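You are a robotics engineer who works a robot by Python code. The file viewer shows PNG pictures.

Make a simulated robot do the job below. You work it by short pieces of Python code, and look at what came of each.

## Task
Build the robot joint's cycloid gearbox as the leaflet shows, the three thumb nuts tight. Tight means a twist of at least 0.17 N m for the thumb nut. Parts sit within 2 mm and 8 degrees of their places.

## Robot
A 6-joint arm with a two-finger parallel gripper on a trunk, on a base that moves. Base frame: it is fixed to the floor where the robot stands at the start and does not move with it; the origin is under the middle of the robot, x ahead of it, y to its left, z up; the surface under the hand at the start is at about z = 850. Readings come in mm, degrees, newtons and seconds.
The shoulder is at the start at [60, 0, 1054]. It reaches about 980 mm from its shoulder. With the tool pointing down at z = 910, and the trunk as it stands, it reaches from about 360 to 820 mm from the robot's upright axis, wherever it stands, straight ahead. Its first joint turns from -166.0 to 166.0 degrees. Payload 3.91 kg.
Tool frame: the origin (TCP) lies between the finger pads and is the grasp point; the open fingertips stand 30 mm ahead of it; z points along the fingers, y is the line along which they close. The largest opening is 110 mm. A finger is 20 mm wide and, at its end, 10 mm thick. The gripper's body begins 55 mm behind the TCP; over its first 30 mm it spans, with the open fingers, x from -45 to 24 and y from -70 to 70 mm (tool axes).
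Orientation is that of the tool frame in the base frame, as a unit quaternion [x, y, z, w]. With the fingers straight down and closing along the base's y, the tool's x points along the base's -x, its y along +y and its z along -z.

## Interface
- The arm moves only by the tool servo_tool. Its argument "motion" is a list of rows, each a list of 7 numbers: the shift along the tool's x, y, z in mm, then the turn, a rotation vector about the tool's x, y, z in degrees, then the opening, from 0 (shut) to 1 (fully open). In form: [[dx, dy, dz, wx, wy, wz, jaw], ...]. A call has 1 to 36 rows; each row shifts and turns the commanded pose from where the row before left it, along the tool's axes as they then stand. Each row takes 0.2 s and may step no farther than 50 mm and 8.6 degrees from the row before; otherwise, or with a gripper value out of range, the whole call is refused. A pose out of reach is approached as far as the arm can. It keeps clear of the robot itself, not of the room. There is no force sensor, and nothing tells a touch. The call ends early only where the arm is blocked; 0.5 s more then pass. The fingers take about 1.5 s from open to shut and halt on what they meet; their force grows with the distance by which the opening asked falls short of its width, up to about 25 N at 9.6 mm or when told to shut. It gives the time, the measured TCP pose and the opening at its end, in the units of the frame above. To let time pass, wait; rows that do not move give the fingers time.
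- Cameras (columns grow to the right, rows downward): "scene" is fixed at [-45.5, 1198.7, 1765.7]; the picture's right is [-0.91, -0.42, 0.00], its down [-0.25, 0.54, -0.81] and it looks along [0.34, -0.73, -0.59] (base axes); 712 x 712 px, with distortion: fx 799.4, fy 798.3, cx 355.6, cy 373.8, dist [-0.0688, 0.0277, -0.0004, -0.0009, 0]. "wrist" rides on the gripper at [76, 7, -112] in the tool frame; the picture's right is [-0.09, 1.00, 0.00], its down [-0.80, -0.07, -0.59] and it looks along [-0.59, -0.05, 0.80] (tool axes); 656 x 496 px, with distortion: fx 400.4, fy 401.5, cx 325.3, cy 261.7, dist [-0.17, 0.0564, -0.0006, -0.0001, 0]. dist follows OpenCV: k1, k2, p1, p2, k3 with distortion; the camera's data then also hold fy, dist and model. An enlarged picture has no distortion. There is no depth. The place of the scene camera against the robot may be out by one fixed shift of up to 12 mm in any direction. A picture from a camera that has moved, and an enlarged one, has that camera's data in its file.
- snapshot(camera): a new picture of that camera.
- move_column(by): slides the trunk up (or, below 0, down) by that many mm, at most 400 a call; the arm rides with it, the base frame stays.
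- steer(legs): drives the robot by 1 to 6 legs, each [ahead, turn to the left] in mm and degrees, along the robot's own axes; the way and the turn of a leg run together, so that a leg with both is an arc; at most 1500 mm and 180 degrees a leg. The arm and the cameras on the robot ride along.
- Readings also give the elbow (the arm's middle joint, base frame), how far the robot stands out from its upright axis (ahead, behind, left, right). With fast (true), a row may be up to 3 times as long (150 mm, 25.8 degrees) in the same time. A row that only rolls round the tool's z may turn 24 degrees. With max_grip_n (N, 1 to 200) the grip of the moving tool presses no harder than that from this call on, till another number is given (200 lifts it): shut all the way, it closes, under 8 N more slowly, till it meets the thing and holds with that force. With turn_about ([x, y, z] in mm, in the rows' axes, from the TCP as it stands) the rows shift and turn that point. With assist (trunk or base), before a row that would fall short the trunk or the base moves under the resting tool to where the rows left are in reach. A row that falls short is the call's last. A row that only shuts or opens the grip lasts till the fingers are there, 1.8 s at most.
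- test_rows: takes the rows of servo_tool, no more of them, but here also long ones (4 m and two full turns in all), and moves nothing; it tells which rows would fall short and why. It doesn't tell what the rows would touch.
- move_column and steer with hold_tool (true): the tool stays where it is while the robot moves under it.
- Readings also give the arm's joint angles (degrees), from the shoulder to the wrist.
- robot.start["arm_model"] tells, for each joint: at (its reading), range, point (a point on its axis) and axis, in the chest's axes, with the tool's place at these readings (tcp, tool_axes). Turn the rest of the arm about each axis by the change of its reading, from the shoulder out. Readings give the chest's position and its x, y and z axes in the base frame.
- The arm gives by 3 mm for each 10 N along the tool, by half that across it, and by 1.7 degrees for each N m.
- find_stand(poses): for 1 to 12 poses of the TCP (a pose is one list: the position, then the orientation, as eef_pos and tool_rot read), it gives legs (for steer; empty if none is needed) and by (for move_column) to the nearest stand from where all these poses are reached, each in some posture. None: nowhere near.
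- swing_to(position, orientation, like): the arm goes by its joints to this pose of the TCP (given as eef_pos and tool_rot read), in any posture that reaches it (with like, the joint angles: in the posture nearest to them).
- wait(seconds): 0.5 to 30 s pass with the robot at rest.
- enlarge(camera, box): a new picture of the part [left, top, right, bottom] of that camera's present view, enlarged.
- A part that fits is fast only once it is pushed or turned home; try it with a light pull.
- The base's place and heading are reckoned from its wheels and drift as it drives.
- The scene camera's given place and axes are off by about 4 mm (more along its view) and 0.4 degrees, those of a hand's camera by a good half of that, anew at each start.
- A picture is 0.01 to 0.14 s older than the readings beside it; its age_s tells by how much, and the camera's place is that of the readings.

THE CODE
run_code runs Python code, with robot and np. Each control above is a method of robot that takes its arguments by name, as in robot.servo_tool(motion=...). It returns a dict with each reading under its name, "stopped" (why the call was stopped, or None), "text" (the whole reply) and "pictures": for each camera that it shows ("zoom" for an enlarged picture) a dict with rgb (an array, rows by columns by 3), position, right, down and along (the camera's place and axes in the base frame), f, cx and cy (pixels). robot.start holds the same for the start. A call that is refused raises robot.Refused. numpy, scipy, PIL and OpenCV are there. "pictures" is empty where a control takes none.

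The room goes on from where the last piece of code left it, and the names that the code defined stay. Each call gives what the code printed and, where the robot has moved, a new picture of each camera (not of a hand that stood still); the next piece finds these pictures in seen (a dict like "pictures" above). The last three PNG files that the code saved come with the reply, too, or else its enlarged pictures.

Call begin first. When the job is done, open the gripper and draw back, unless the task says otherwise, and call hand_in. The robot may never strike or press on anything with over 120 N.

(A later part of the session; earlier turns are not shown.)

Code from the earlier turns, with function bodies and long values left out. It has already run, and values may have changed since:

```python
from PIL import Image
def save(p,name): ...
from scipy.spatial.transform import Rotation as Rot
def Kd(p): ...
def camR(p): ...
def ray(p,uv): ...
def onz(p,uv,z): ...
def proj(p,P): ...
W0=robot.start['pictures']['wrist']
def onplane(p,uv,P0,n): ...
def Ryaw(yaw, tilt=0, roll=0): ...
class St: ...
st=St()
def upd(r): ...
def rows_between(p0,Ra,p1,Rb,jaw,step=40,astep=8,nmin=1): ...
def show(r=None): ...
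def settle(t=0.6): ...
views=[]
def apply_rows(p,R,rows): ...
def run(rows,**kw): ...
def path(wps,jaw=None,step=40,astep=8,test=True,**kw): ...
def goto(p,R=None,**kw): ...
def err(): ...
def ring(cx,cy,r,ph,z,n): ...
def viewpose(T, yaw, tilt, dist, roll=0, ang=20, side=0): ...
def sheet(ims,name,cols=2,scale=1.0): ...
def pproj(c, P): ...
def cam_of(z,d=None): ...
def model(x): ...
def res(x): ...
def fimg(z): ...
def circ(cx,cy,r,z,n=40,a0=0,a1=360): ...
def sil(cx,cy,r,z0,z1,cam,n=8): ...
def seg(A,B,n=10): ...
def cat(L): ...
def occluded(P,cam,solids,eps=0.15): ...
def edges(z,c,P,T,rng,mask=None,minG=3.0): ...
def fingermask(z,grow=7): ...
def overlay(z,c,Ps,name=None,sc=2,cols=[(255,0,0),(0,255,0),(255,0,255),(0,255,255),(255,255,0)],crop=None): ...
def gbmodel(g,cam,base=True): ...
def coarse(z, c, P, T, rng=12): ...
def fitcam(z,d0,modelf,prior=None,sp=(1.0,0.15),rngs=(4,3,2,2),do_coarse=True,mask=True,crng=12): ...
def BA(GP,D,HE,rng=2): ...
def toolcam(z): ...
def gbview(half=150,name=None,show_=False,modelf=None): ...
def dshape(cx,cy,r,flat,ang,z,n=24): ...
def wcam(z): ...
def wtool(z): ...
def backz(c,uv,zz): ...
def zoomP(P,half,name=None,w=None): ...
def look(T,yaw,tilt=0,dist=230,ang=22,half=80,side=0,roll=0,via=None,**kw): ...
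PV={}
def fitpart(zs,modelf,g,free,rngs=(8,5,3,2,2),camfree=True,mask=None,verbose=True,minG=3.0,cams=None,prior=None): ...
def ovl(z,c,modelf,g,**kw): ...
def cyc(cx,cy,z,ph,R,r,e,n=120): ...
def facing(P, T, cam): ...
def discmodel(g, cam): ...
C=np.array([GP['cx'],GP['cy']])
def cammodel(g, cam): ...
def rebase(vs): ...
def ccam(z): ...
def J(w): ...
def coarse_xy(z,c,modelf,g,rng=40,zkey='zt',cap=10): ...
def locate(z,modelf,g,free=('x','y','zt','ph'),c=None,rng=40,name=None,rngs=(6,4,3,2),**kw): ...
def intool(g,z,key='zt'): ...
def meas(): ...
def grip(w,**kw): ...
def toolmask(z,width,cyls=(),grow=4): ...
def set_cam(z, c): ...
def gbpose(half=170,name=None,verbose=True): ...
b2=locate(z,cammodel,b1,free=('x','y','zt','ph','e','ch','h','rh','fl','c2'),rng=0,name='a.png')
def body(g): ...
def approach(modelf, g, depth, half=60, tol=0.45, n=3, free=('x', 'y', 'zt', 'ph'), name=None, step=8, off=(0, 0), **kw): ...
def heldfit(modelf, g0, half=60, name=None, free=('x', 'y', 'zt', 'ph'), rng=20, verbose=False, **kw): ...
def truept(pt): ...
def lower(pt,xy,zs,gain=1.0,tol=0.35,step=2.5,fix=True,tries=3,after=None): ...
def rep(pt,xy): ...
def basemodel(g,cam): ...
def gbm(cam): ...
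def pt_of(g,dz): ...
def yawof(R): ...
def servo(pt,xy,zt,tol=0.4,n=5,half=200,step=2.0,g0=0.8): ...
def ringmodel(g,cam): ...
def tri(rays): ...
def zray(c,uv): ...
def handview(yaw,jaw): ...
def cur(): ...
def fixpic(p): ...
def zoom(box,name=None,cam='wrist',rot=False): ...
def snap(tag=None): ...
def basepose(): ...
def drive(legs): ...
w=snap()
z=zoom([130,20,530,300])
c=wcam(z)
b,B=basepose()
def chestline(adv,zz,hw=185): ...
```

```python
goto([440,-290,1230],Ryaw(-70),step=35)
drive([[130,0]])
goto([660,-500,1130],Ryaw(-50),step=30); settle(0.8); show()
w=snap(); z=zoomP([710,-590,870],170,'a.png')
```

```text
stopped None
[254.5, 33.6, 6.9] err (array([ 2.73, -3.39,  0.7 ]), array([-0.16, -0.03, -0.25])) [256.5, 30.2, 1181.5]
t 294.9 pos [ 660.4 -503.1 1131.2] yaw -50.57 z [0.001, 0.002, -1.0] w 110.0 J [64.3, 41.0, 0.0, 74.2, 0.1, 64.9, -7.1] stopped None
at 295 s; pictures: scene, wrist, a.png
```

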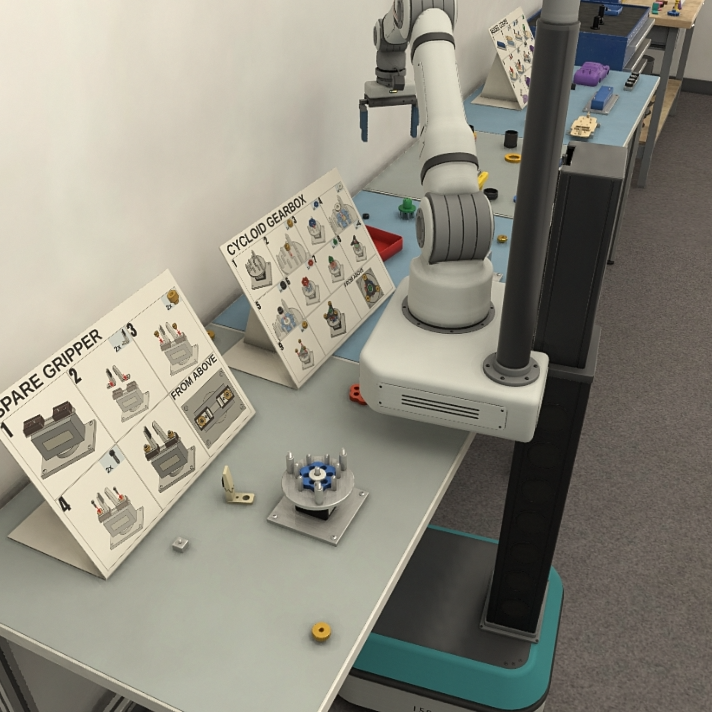

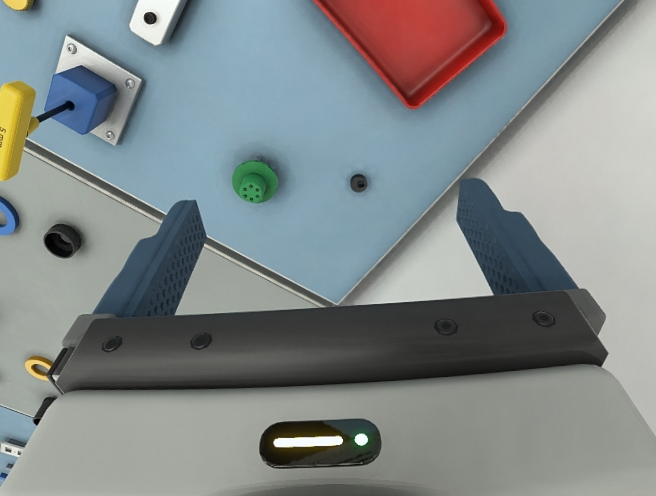

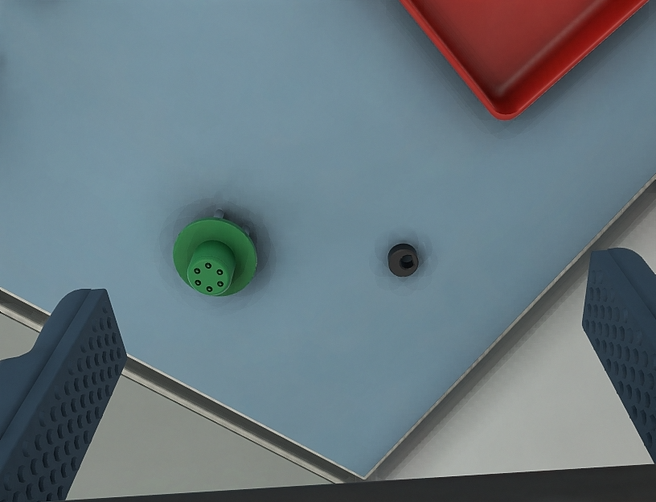

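```python
st.cp,st.cR=wtool(w)
c=wcam(z); pb=backz(c,(403,262),858); pg=backz(c,(215,257),880); print(pb,pg,np.linalg.norm(pb[:2]-[316,37]), 'tray',backz(c,(508,118),875),'edge',backz(c,[(367,478),(600,235)],848))
n0=len(views)
PV['black']=[look(pb,-50,0,260,27,40,step=25,jaw=J(50))]; show()
PV['green']=[look(pg,-55,0,260,24,70,step=25)]; show()
PV['green'].append(look(pg,-20,-22,250,24,70,step=25)); show()
PV['green'].append(look(pg,-85,-22,250,24,70,step=25)); show()
rebase(views[n0:])
sheet(PV['black']+PV['green'],'a.png')
```

```text
[ 748.26 -569.5   858.  ] [ 652.55 -619.44  880.  ] 744.7713492179944 tray [ 737.74 -471.23  875.  ] edge [[ 837.66 -729.03  848.  ]
 [ 837.4  -492.27  848.  ]]
t 297.9 pos [ 722.5 -544.2  970.2] yaw -49.69 z [0.002, -0.005, -1.0] w 50.0 J [61.8, 62.0, 0.0, 59.1, -0.1, 58.6, -5.4] stopped None
t 300.3 pos [ 634.8 -602.5  999.2] yaw -54.36 z [0.004, -0.002, -1.0] w 50.0 J [70.3, 61.2, 0.0, 56.2, 0.0, 62.4, -9.1] stopped None
t 303.6 pos [ 596.9 -604.8  973.6] yaw -19.74 z [0.35, -0.129, -0.928] w 50.0 J [78.0, 54.6, 0.0, 77.1, 28.4, 37.5, -72.6] stopped None
t 306.8 pos [ 641.8 -560.6  976. ] yaw -84.96 z [0.033, -0.374, -0.927] w 50.0 J [65.2, 50.1, 0.0, 86.7, -23.2, 25.1, 45.9] stopped None
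bias [-0.15 -0.05  0.3 ] shift here [ 0.66 -0.24  0.47] resid sd [0.38 0.59 0.63]
at 307 s; pictures: scene, wrist, a.png
```

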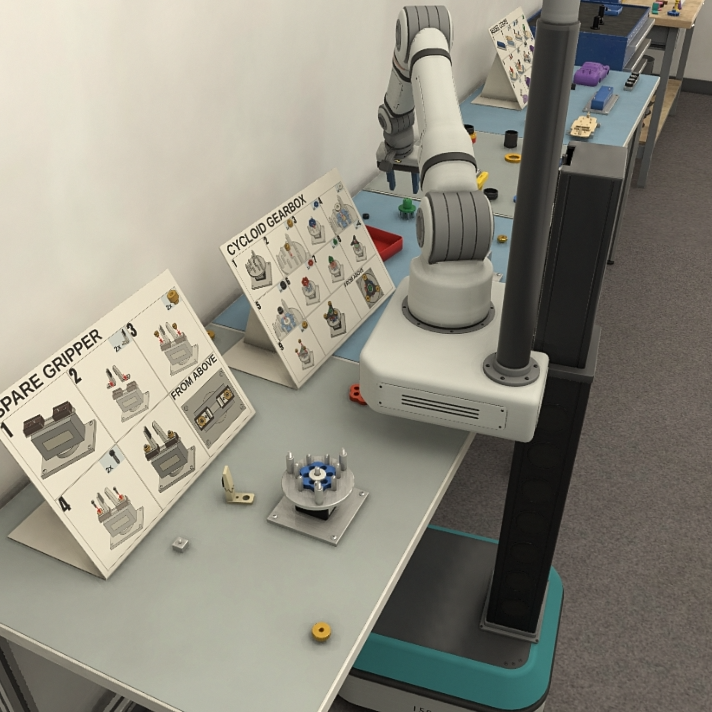

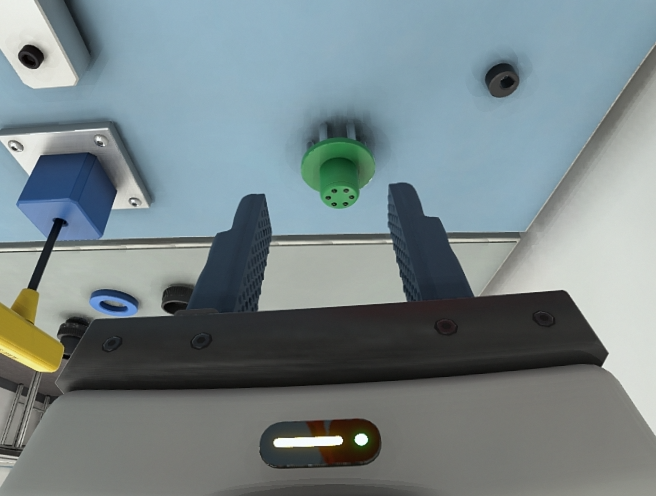

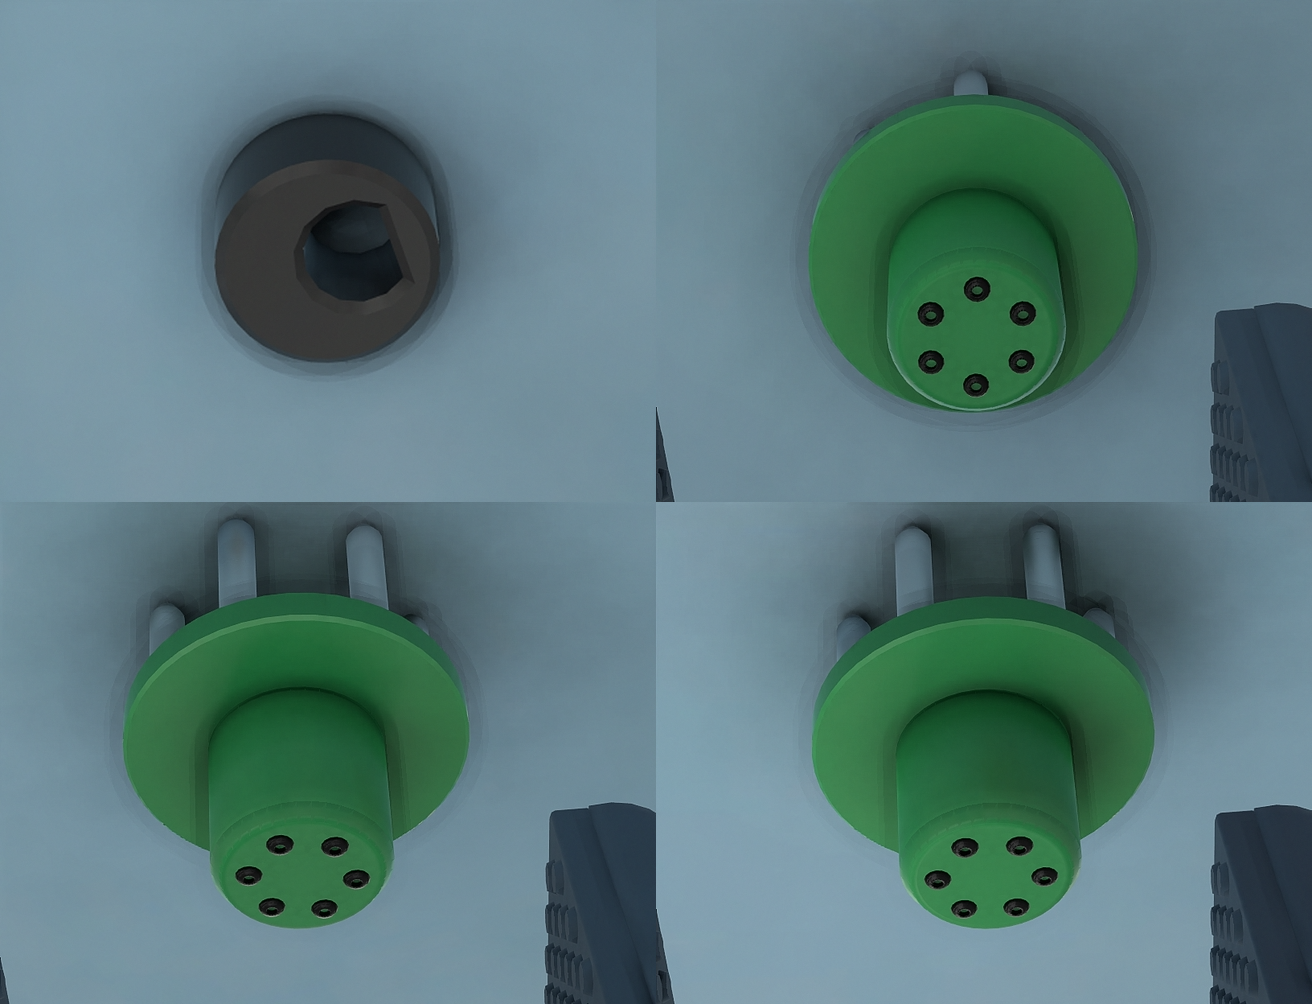

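```python
z=PV['black'][0]; c=wcam(z); p=backz(c,(357,250),858); print(p, backz(c,[(388,204),(413,283)],858))
g=dict(b2); g.update(x=p[0],y=p[1],zt=858,ph=52,e=-2.5,ecc=-2.5)
g=locate(z,cammodel,g,c=c,rng=12,rngs=(10,6,4,3,2),minG=1.2)
black=locate(z,cammodel,g,c=c,free=('x','y','zt','ph','e','ch','h','rh','fl','c2'),rng=0,name='a.png',minG=1.2)
path([([700,-570,985],Ryaw(-70)),(body(black)*[1,1,0]+[0,0,935],Ryaw(-70))],jaw=J(34),step=20); goto(body(black)+[0,0,42],step=10); settle(0.8); show()
snap(); z=zoomP(body(black),60); g=locate(z,cammodel,black,name='b.png',minG=1.2)
```

```text
[ 750.32 -567.71  858.  ] [[ 749.89 -563.11  858.  ]
 [ 755.71 -567.44  858.  ]]
{'x': 750.92, 'y': -568.49, 'zt': 857.46, 'ph': 55.27} res [0.15] [188] ds 
{'x': 750.95, 'y': -568.51, 'zt': 857.4, 'ph': 55.31, 'e': -2.5, 'ch': 0.81, 'h': 9.25, 'rh': 4.23, 'fl': 2.84, 'c2': 0.8} res [0.14] [188] ds 
t 311.0 pos [ 750.3 -570.1  899.5] yaw -69.89 z [0.001, 0.002, -1.0] w 34.1 J [61.3, 76.9, 0.0, 39.6, 0.1, 63.5, 15.5] stopped None
{'x': 750.27, 'y': -568.56, 'zt': 858.47, 'ph': 55.42} res [0.17] [195] ds
at 311 s; pictures: scene, wrist, a.png, b.png
```

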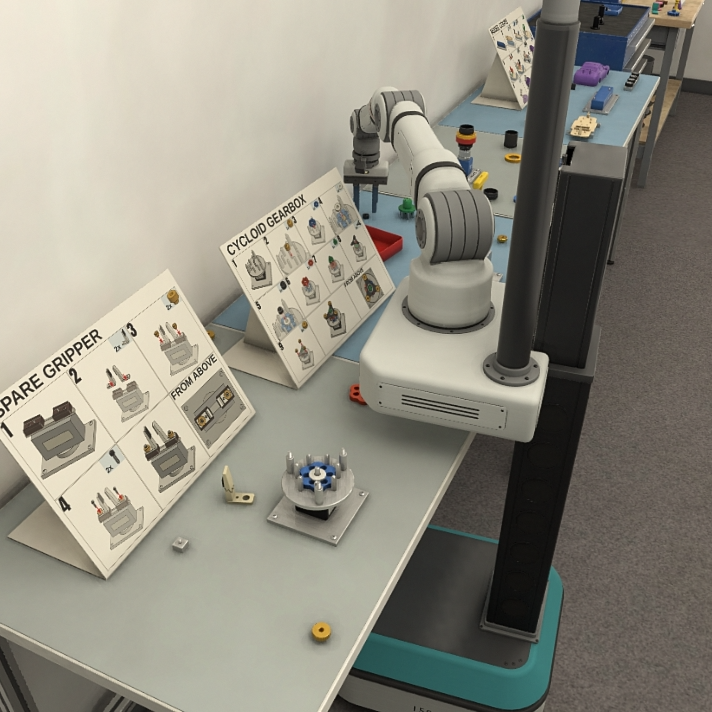

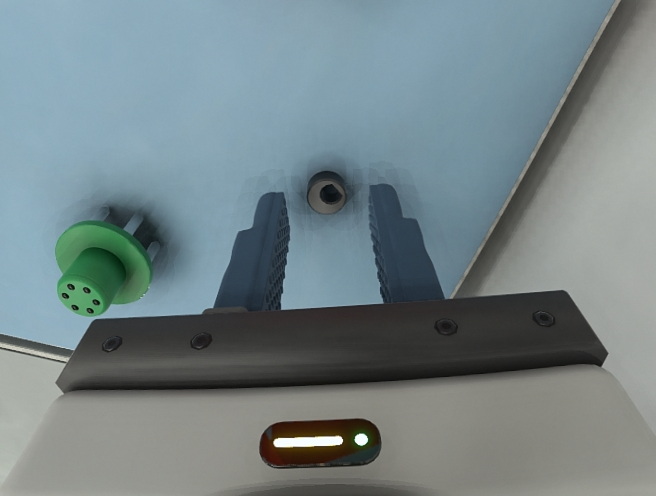

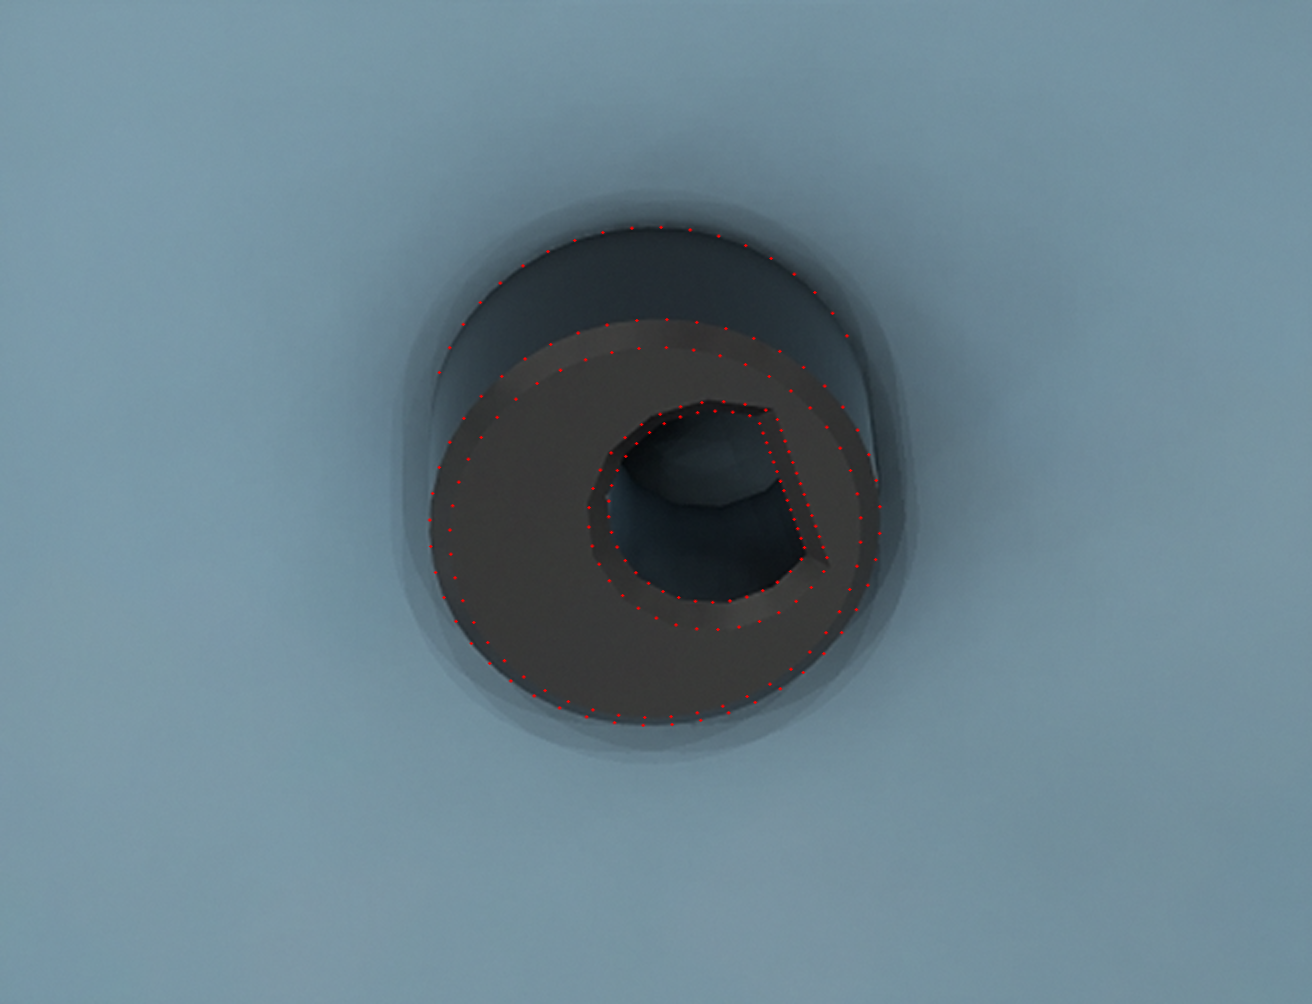

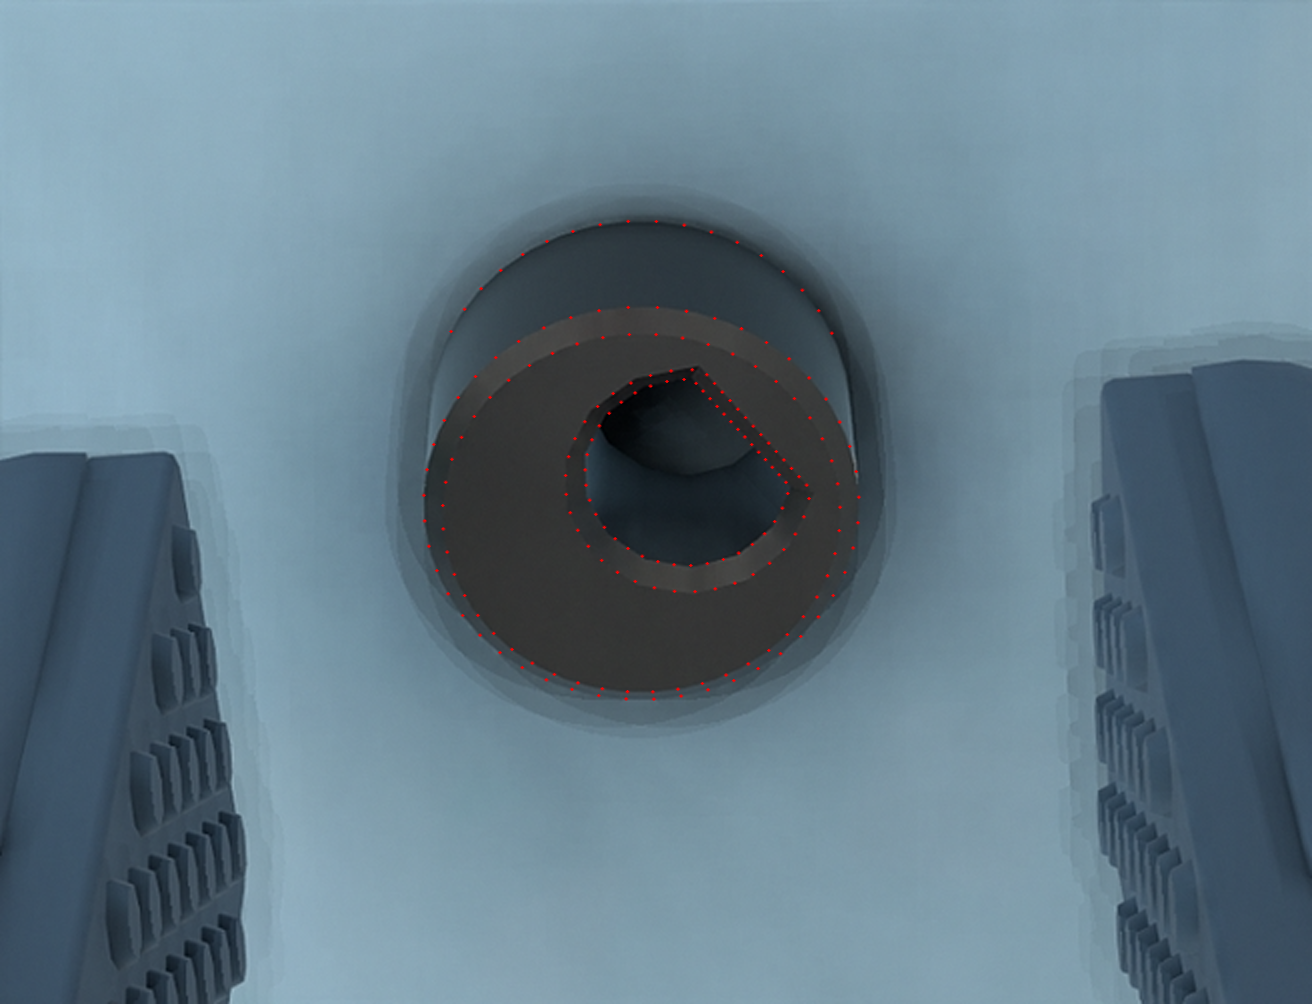

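```python
g,z=approach(cammodel,g,22.3,tol=0.6,minG=1.2,step=5)
grip(0); settle(0.8); g['pose']=(st.cp.copy(),st.cR.copy()); g=heldfit(cammodel,g,minG=1.2)
goto(st.cp+[0,0,15],step=4); settle(1.0); g=heldfit(cammodel,g,minG=1.2,name='a.png')
```

```text
{'x': 750.14, 'y': -567.41, 'zt': 858.4, 'ph': 55.41} res [0.18] [190] ds 
 off by [1.12 0.27 0.07]
{'x': 750.37, 'y': -566.96, 'zt': 857.46, 'ph': 55.45} res [0.15] [195] ds 
 off by [0.35 0.36 0.94]
{'x': 750.33, 'y': -566.47, 'zt': 858.04, 'ph': 55.4} res [0.17] [191] ds 
 off by [ 0.47  0.13 -0.58]
held: in tool [ 1.99  1.9  21.78] moved [ 0.07 -0.27  0.06] turned 0.24 w 16.8
held: in tool [ 1.95  1.88 21.88] moved [-0.05 -0.02  0.1 ] turned -0.08 w 16.8
at 319 s; pictures: scene, wrist, a.png
```

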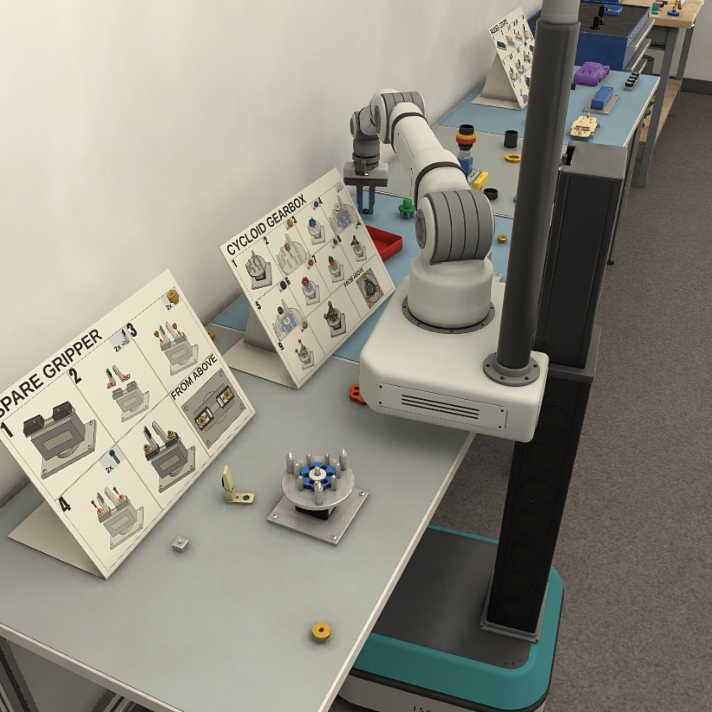

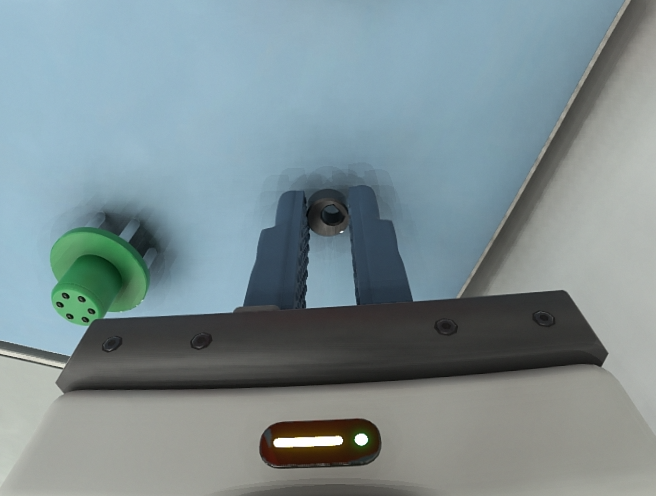

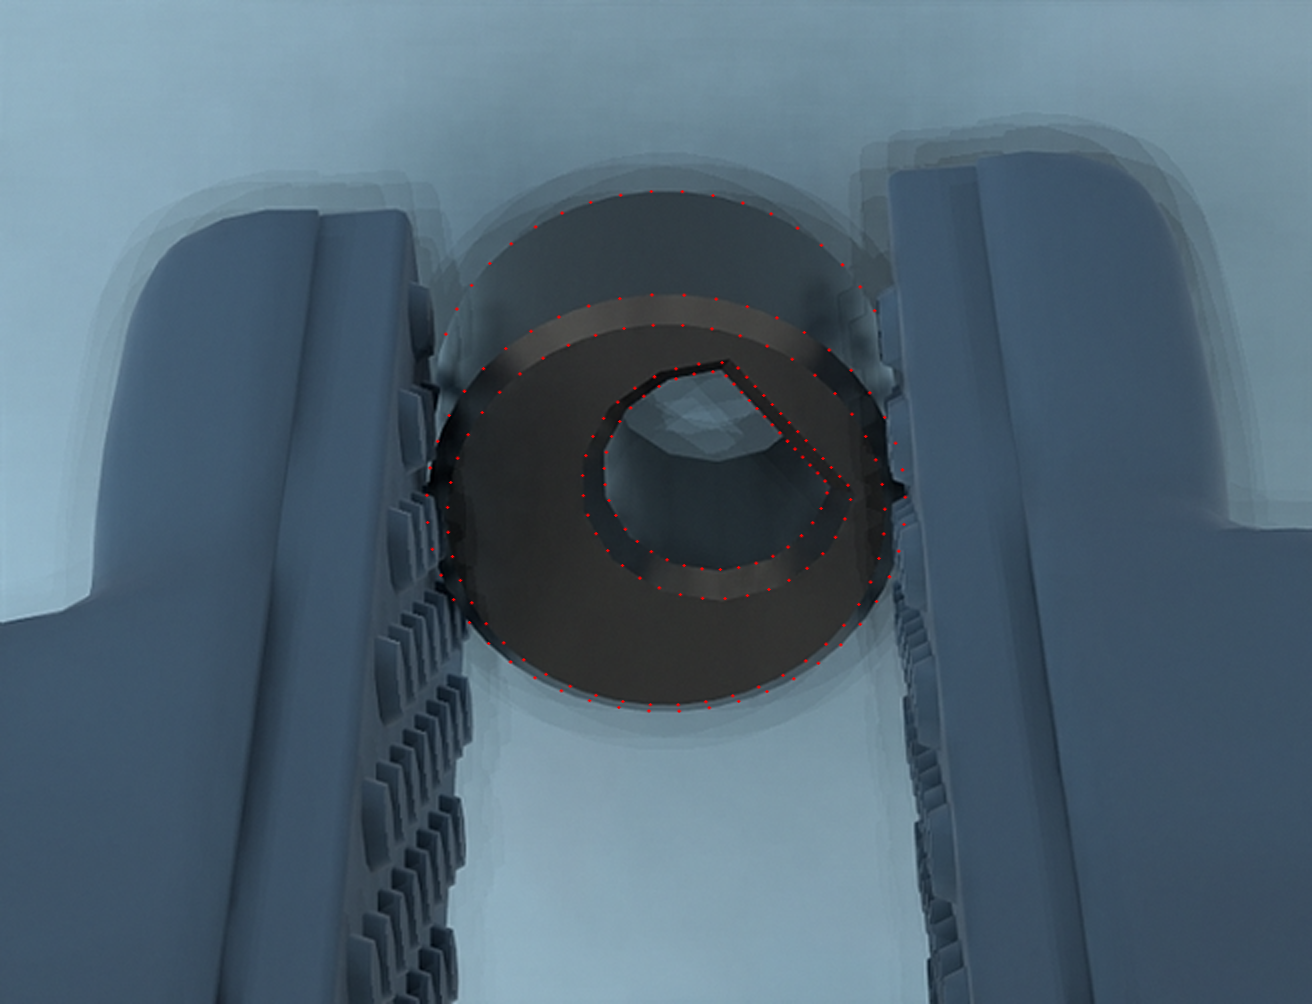

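```python
from scipy.interpolate import PchipInterpolator
from scipy.spatial.transform import Slerp
def glide(wps,step=18,astep=5,minw=None,test=True):
    P=np.array([st.cp]+[np.array(w[0],float) for w in wps]); Rs=Rot.from_matrix([st.cR]+[w[1] for w in wps])
    ang=np.degrees((Rs[1:]*Rs[:-1].inv()).magnitude()); cost=np.maximum(np.linalg.norm(np.diff(P,axis=0),axis=1)/step,ang/astep)+1e-6
    s=np.r_[0,np.cumsum(cost)]; f=PchipInterpolator(s,P); sl=Slerp(s,Rs)
    parts=int(np.ceil(s[-1]/31)); allrows=[]; p,R=st.cp,st.cR
    for k in range(parts):
        a,b=s[-1]*k/parts,s[-1]*(k+1)/parts; n=int(np.ceil(b-a))+4
        v=np.minimum(1,np.minimum(np.arange(1,n+1),np.arange(n,0,-1))/3); u=a+(b-a)*np.cumsum(v)/v.sum(); rows=[]
        for x in np.clip(u,0,s[-1]):
            p1,R1=f(x),sl(x).as_matrix(); rows+=rows_between(p,R,p1,R1,st.jaw,50,8.5); p,R=p1,R1
        allrows.append(rows)
    for rows in allrows:
        if test:
            t=robot.test_rows(motion=rows[:36])['text']
            if 'would fall short: row' in t: raise RuntimeError('NOT MOVED '+t)
        r=run(rows)
        if r['stopped']: raise RuntimeError(r['stopped'])
        if minw and r['width']<minw: raise RuntimeError('lost the part, width %s at %s'%(r['width'],r['eef_pos']))
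yp=yawof(st.cR)+270.06-g['ph']; print(yp)
glide([([725,-540,960],Ryaw(-68)),([610,-390,1170],Ryaw(-50))],minw=15); g=heldfit(cammodel,g,minG=1.2)
glide([([630,-150,1190],Ryaw(0)),([655,40,1190],Ryaw(45)),([600,250,1185],Ryaw(95))],minw=15); g=heldfit(cammodel,g,minG=1.2)
glide([([460,400,1120],Ryaw(130)),([384,425,1030],Ryaw(yp))],minw=15); settle(0.8); g=heldfit(cammodel,g,minG=1.2); show()
snap(); z=zoomP([C[0],C[1],925],170); c=wcam(z); P,T,sol=gbm(c[0]); overlay(z,c,P[~occluded(P,c[0],sol)],'a.png');
```

```text
144.4969392863842
held: in tool [ 1.91  1.88 21.95] moved [-0.04 -0.    0.07] turned -0.03 w 16.8
held: in tool [ 1.9   1.88 21.96] moved [-0.01  0.    0.02] turned -0.10 w 16.8
held: in tool [ 2.    1.91 21.81] moved [ 0.1   0.03 -0.16] turned 0.14 w 16.8
t 340.0 pos [ 385.8  422.6 1030.4] yaw 144.47 z [-0.003, 0.005, -1.0] w 16.8 J [-73.0, 21.1, 0.0, 130.0, 0.3, 28.6, -65.0] stopped None
at 340 s; pictures: scene, wrist, a.png
```

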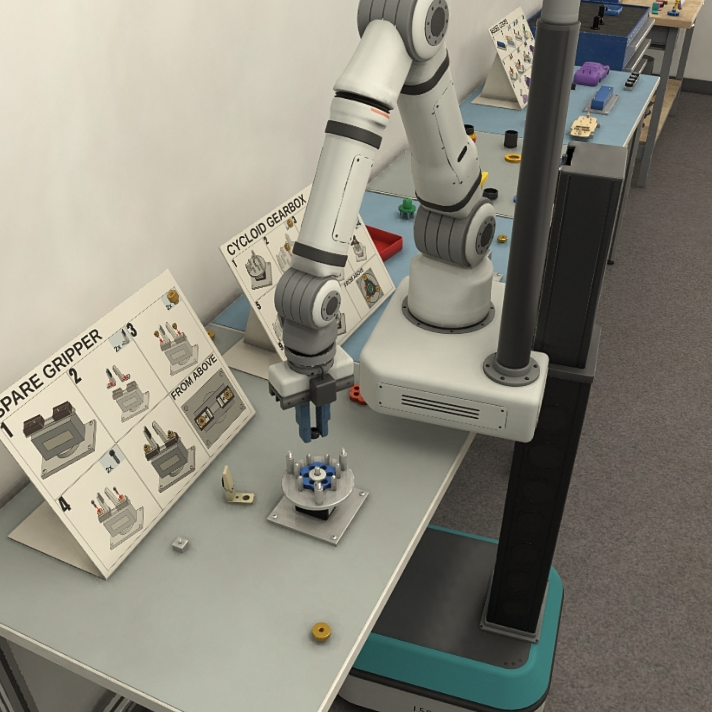

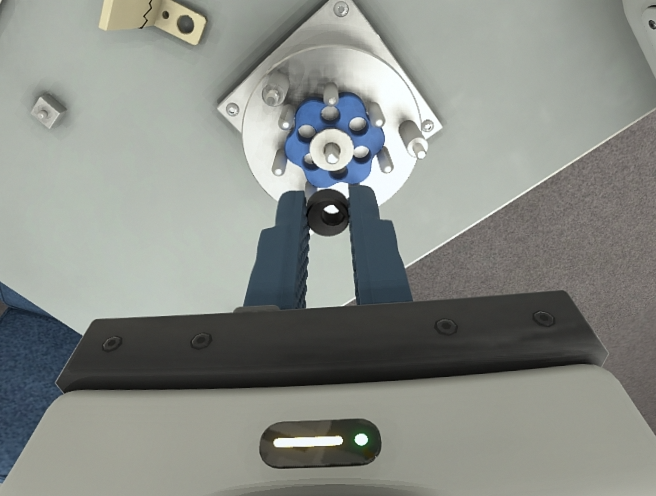

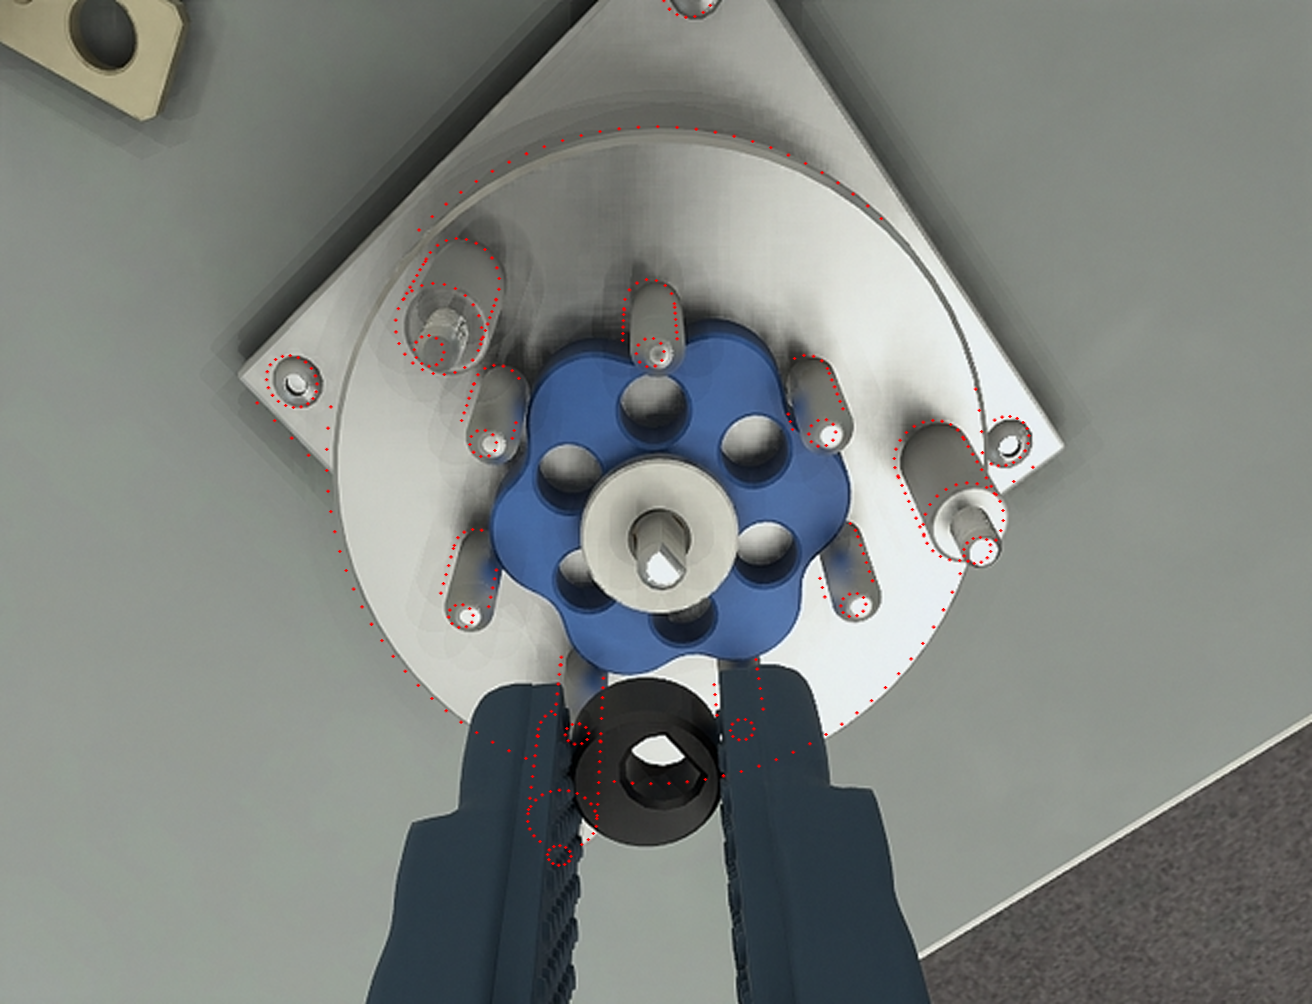

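```python
pt=pt_of(g,10); st.cyls=[(0.4,-0.2,9.5,21.5,32.5)]
gbpose(half=200); rep(pt,C)
ok=servo(pt,C,950,step=8,n=1,g0=1.0); gbpose(half=200)
g=heldfit(cammodel,g,minG=1.2); pt=pt_of(g,10)
dyaw=270.06-(g['ph']+np.degrees(Rot.from_matrix(st.tR@st.cR.T).as_rotvec()[2])); print('dyaw',dyaw)
ok=servo(pt,C,942); ok=servo(pt,C,939.5,tol=0.45); print(ok)
z,c=gbpose(half=200,name='a.png')
```

```text
pnp res 0.22 n 368 tool [ 387.53  423.28 1031.14] tool-cmd [ 3.53 -1.72  1.14] rot-cmd [0.31 0.15 0.1 ]
at [  3.99  -2.5  999.32] tool-cmd [ 3.53 -1.72  1.14] [-73.0, 21.1, 0.0, 130.0, 0.3, 28.6, -65.0]
at [ -0.74   2.12 949.57] tool-cmd [2.79 0.42 0.71] [-73.8, 28.3, 0.0, 130.0, 0.4, 21.4, -64.3]
pnp res 0.21 n 341 tool [382.81 427.92 981.41] tool-cmd [2.8  0.42 0.72] rot-cmd [0.27 0.16 0.09]
held: in tool [ 1.99  1.9  21.8 ] moved [-0.01 -0.02 -0.  ] turned -0.06 w 16.8
dyaw -0.04159037389013065
at [ -0.85  -0.77 942.21] tool-cmd [ 2.09 -0.79  0.93] [-73.7, 29.2, 0.0, 130.5, 0.4, 20.1, -64.4]
at [ -0.87  -0.77 942.18] tool-cmd [ 1.6  -1.21  1.05] [-73.7, 29.2, 0.0, 130.5, 0.4, 20.1, -64.4]
at [ -0.34   0.64 941.96] tool-cmd [ 1.66 -0.22  0.96] [-73.7, 29.3, 0.0, 130.2, 0.4, 20.2, -64.4]
at [  0.1   -0.29 941.66] tool-cmd [ 1.92 -0.8   0.63] [-73.6, 29.3, 0.0, 130.4, 0.4, 20.1, -64.5]
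at [ -0.37   0.75 940.49] tool-cmd [1.51 0.01 1.62] [-73.7, 29.5, 0.0, 130.2, 0.4, 20.0, -64.4]
at [ -0.16   0.67 939.43] tool-cmd [1.53 0.34 1.25] [-73.7, 29.7, 0.0, 130.2, 0.4, 19.8, -64.5]
at [  0.26  -0.14 939.19] tool-cmd [ 1.86 -0.1   0.96] [-73.6, 29.7, 0.0, 130.4, 0.4, 19.7, -64.6]
True
pnp res 0.20 n 321 tool [383.8  425.63 971.02] tool-cmd [ 1.86 -0.1   0.97] rot-cmd [0.29 0.14 0.09]
at 351 s; pictures: scene, wrist, a.png
```

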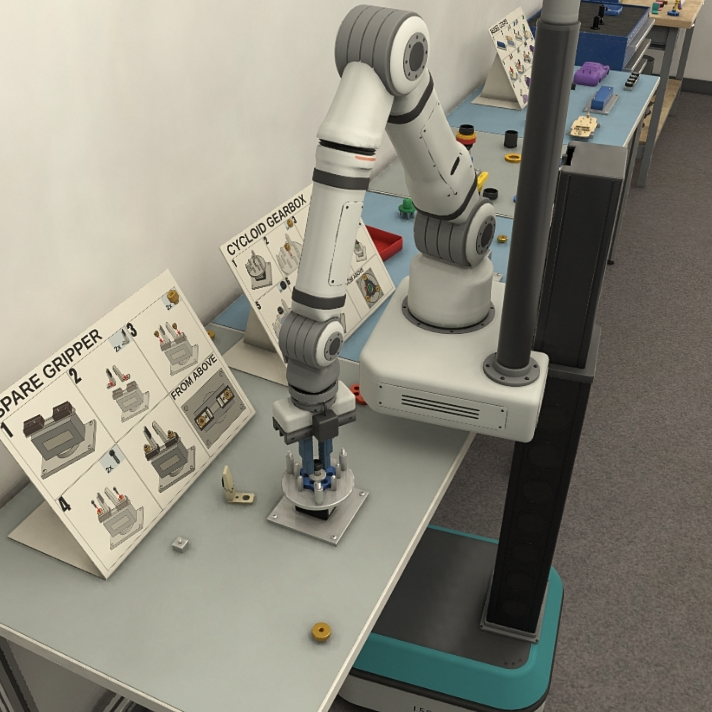

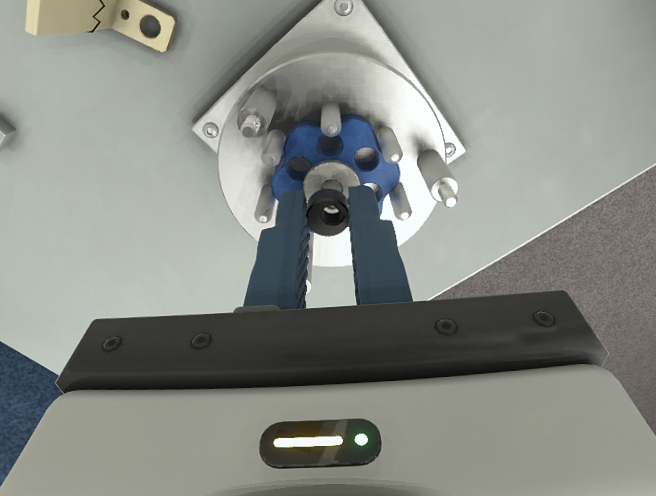

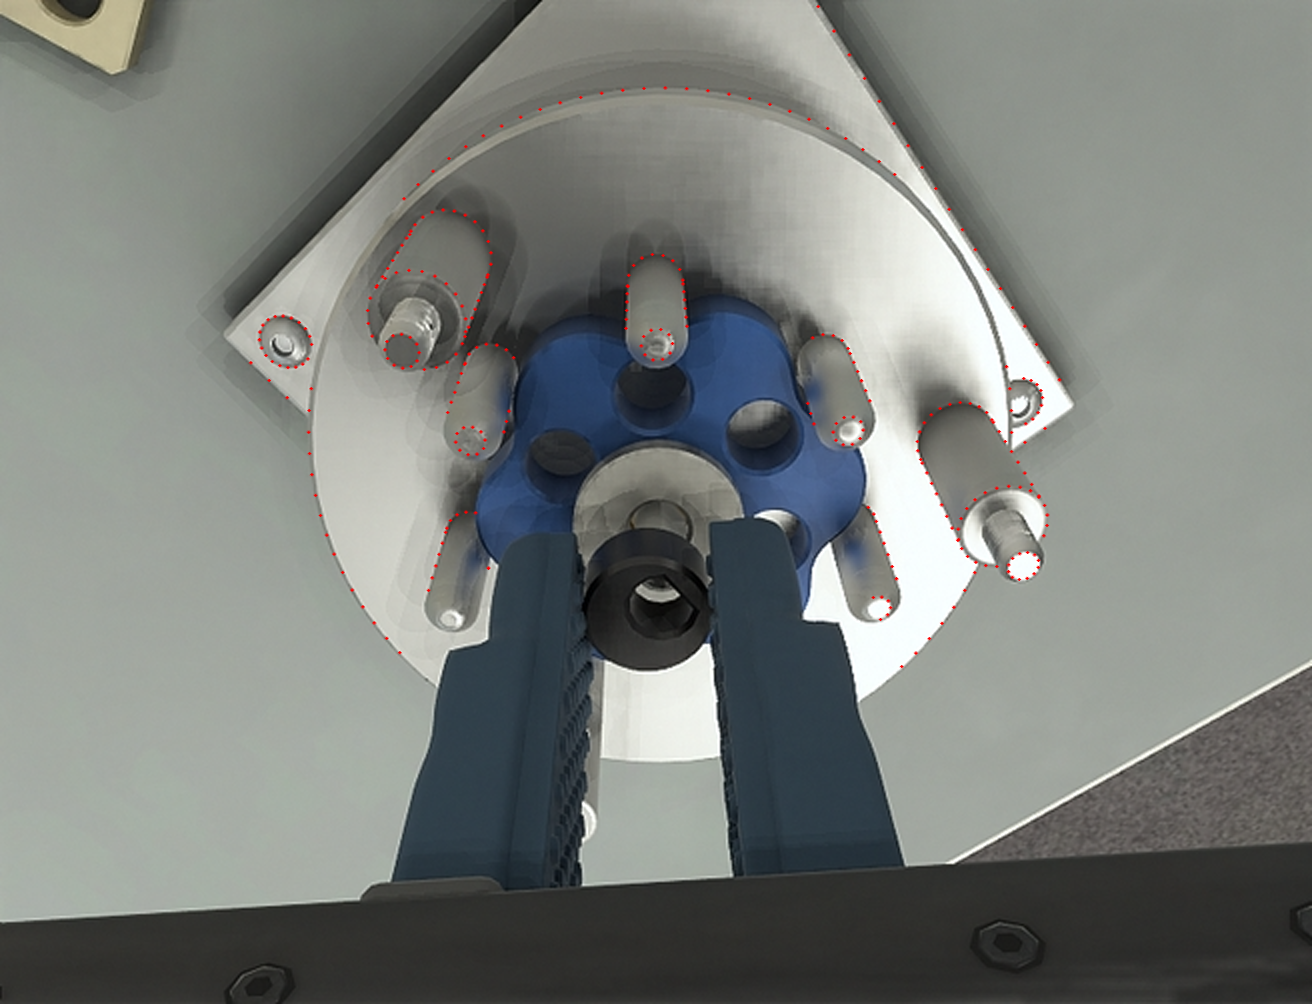

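```python
off0=(st.tp-st.cp)[2]
for dz in (2,2,3,3,3.5):
    goto(st.cp+[0,0,-dz],step=1); settle(0.5); z,c=gbpose(half=200,verbose=False); rep(pt,C); g=heldfit(cammodel,g,name='a.png',rng=0,minG=1.2)
    if (st.tp-st.cp)[2]>off0+1.8: break
```

```text
at [  1.09   0.43 937.07] tool-cmd [2.71 0.46 0.85] [-73.5, 30.0, 0.0, 130.2, 0.5, 19.5, -64.7]
held: in tool [ 2.    1.89 21.8 ] moved [ 0.01 -0.01 -0.01] turned 0.16 w 16.8
at [  0.47  -0.04 936.36] tool-cmd [2.02 0.21 2.12] [-73.6, 30.2, 0.0, 130.1, 0.1, 19.8, -64.3]
held: in tool [ 1.93  1.88 21.93] moved [-0.07 -0.01  0.13] turned -0.07 w 16.8
at [  0.08   0.06 931.46] tool-cmd [1.61 0.3  0.22] [-73.7, 30.9, 0.0, 130.1, 0.0, 19.1, -64.0]
held: in tool [ 1.98  1.87 21.86] moved [ 0.04 -0.   -0.07] turned -0.01 w 16.8
at [  0.04   0.24 929.05] tool-cmd [1.57 0.49 0.81] [-73.7, 31.3, 0.0, 130.0, 0.0, 18.8, -64.0]
held: in tool [ 2.03  1.9  21.72] moved [ 0.06  0.02 -0.13] turned 0.04 w 16.8
at [  0.1    0.11 925.13] tool-cmd [1.69 0.4  0.39] [-73.6, 31.9, 0.0, 129.9, 0.3, 18.4, -64.4]
held: in tool [ 2.01  1.9  21.76] moved [-0.03  0.01  0.04] turned -0.00 w 16.8
at 357 s; pictures: scene, wrist, a.png
```

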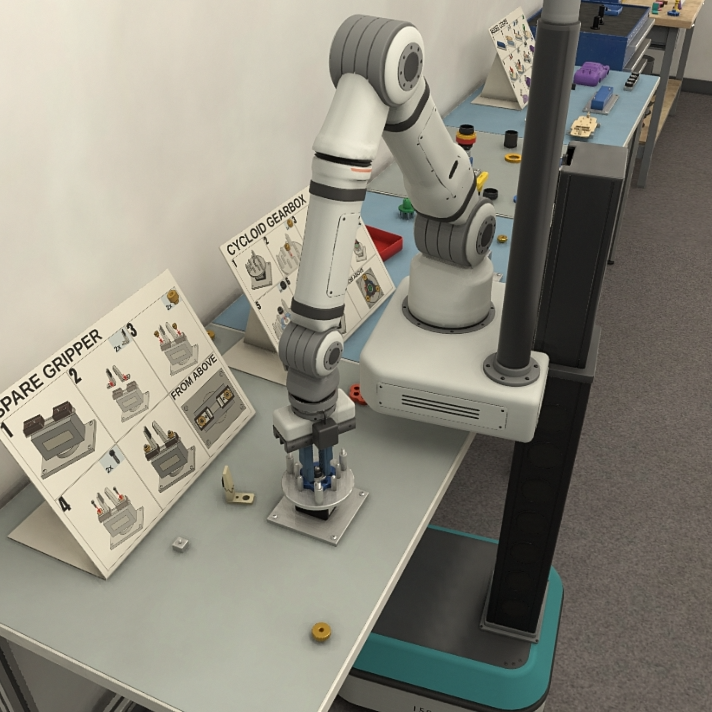

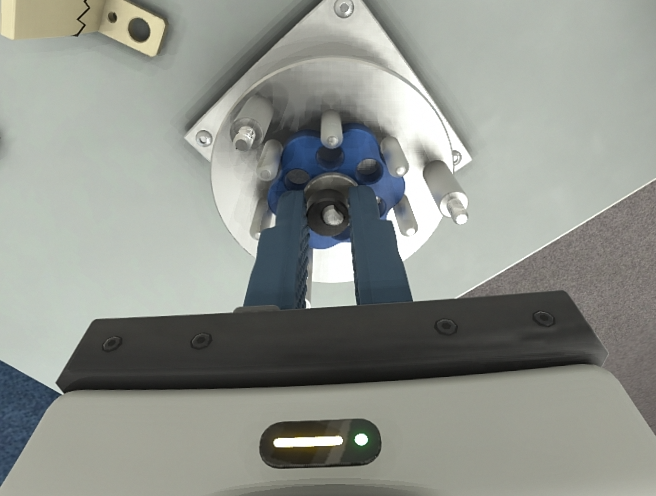

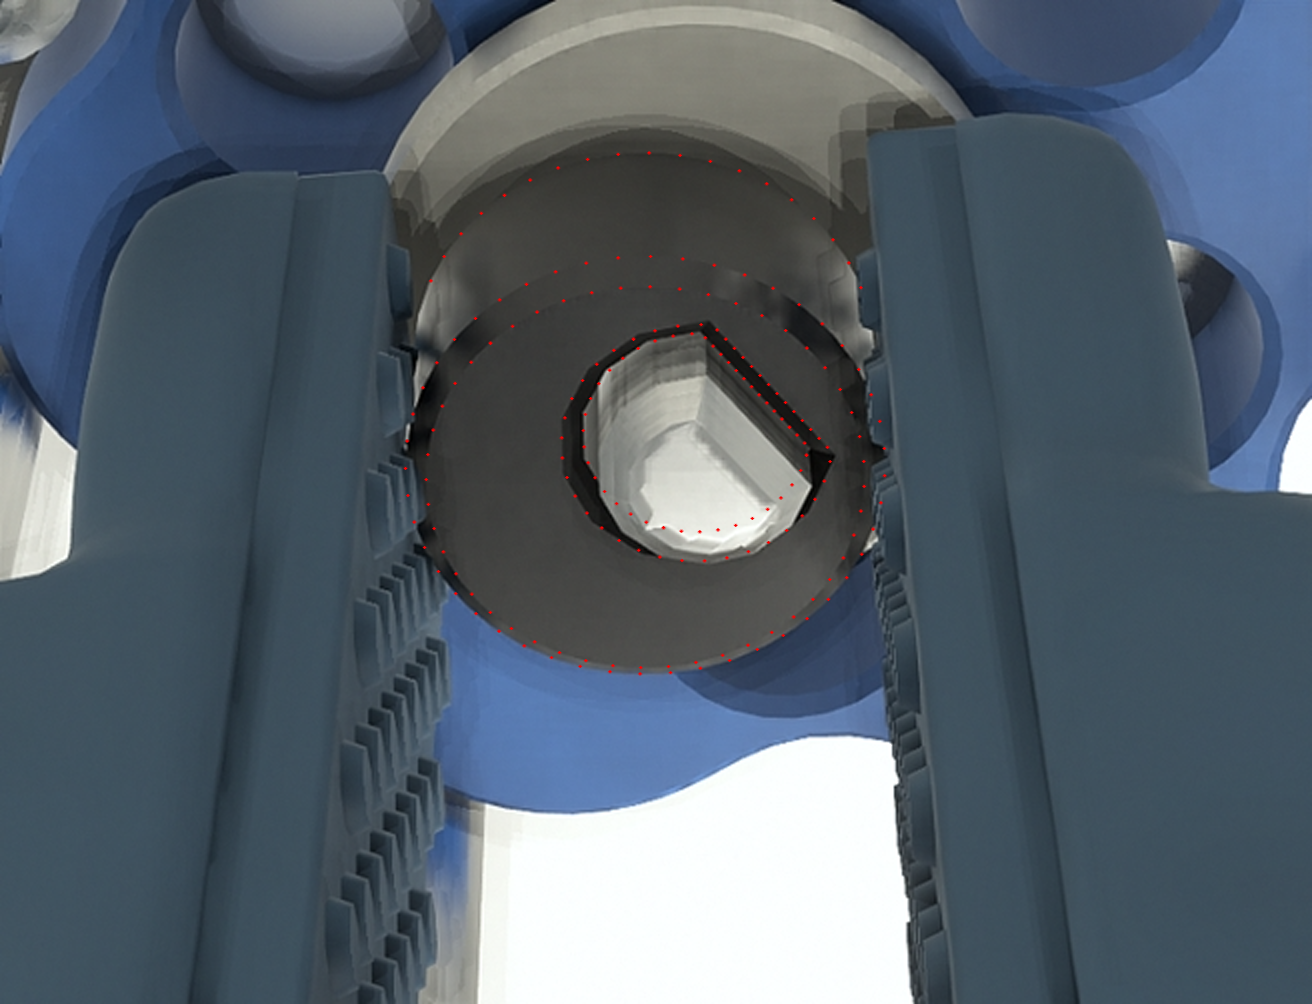

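```python
grip(22); settle(0.8); st.cyls=[]
goto(st.cp+[0,0,36],step=8); grip(70); settle(0.6)
z,c=gbpose(half=200)
g=dict(black); g.update(x=C[0],y=C[1],zt=934.6,ph=270.06)
z=zoomP([C[0],C[1],930],70); gk=locate(z,cammodel,g,c=wcam(z),rng=0,name='a.png',minG=1.2); print(gk['x']-C[0],gk['y']-C[1])
gz=PV['green']; gc=[wcam(z) for z in gz]
top=tri([zray(c,uv) for c,uv in zip(gc,[(976.5-656,337),(303,876-502),(991-656,877-502)])]); print('top',top)
for c,uv in zip(gc,[[(977-656,289),(1023-656,313)],[(280,844-502),(335,846-502)],[(964-656,847-502),(1019-656,845-502)]]):
    d=backz(c,uv,top[2])-top; print(np.hypot(d[:,0],d[:,1]),np.degrees(np.arctan2(d[:,1],d[:,0])))
for c,uv in zip(gc,[[(971-656,72)],[(236,522-502),(365,527-502)],[(914-656,529-502),(1043-656,526-502)]]):
    d=np.atleast_2d(backz(c,uv,849))-top; print('pins',np.hypot(d[:,0],d[:,1]),np.degrees(np.arctan2(d[:,1],d[:,0])))
```

```text
pnp res 0.20 n 429 tool [383.82 426.57 994.19] tool-cmd [1.88 0.84 1.65] rot-cmd [-0.17  0.11  0.08]
{'x': 384.08, 'y': 423.28, 'zt': 934.29, 'ph': 270.03} res [0.13] [197] ds 
0.09896504421675445 0.04862438367200639
top [ 653.21 -623.47  897.53]
[7.25 7.41] [119.05  62.03]
[6.44 5.93] [-171.3   120.08]
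[7.45 7.24] [121.88  64.77]
pins [19.4] [119.93]
pins [17.52 17.33] [-177.36  122.07]
pins [18.74 18.79] [118.79  62.61]
at 362 s; pictures: scene, wrist, a.png
```

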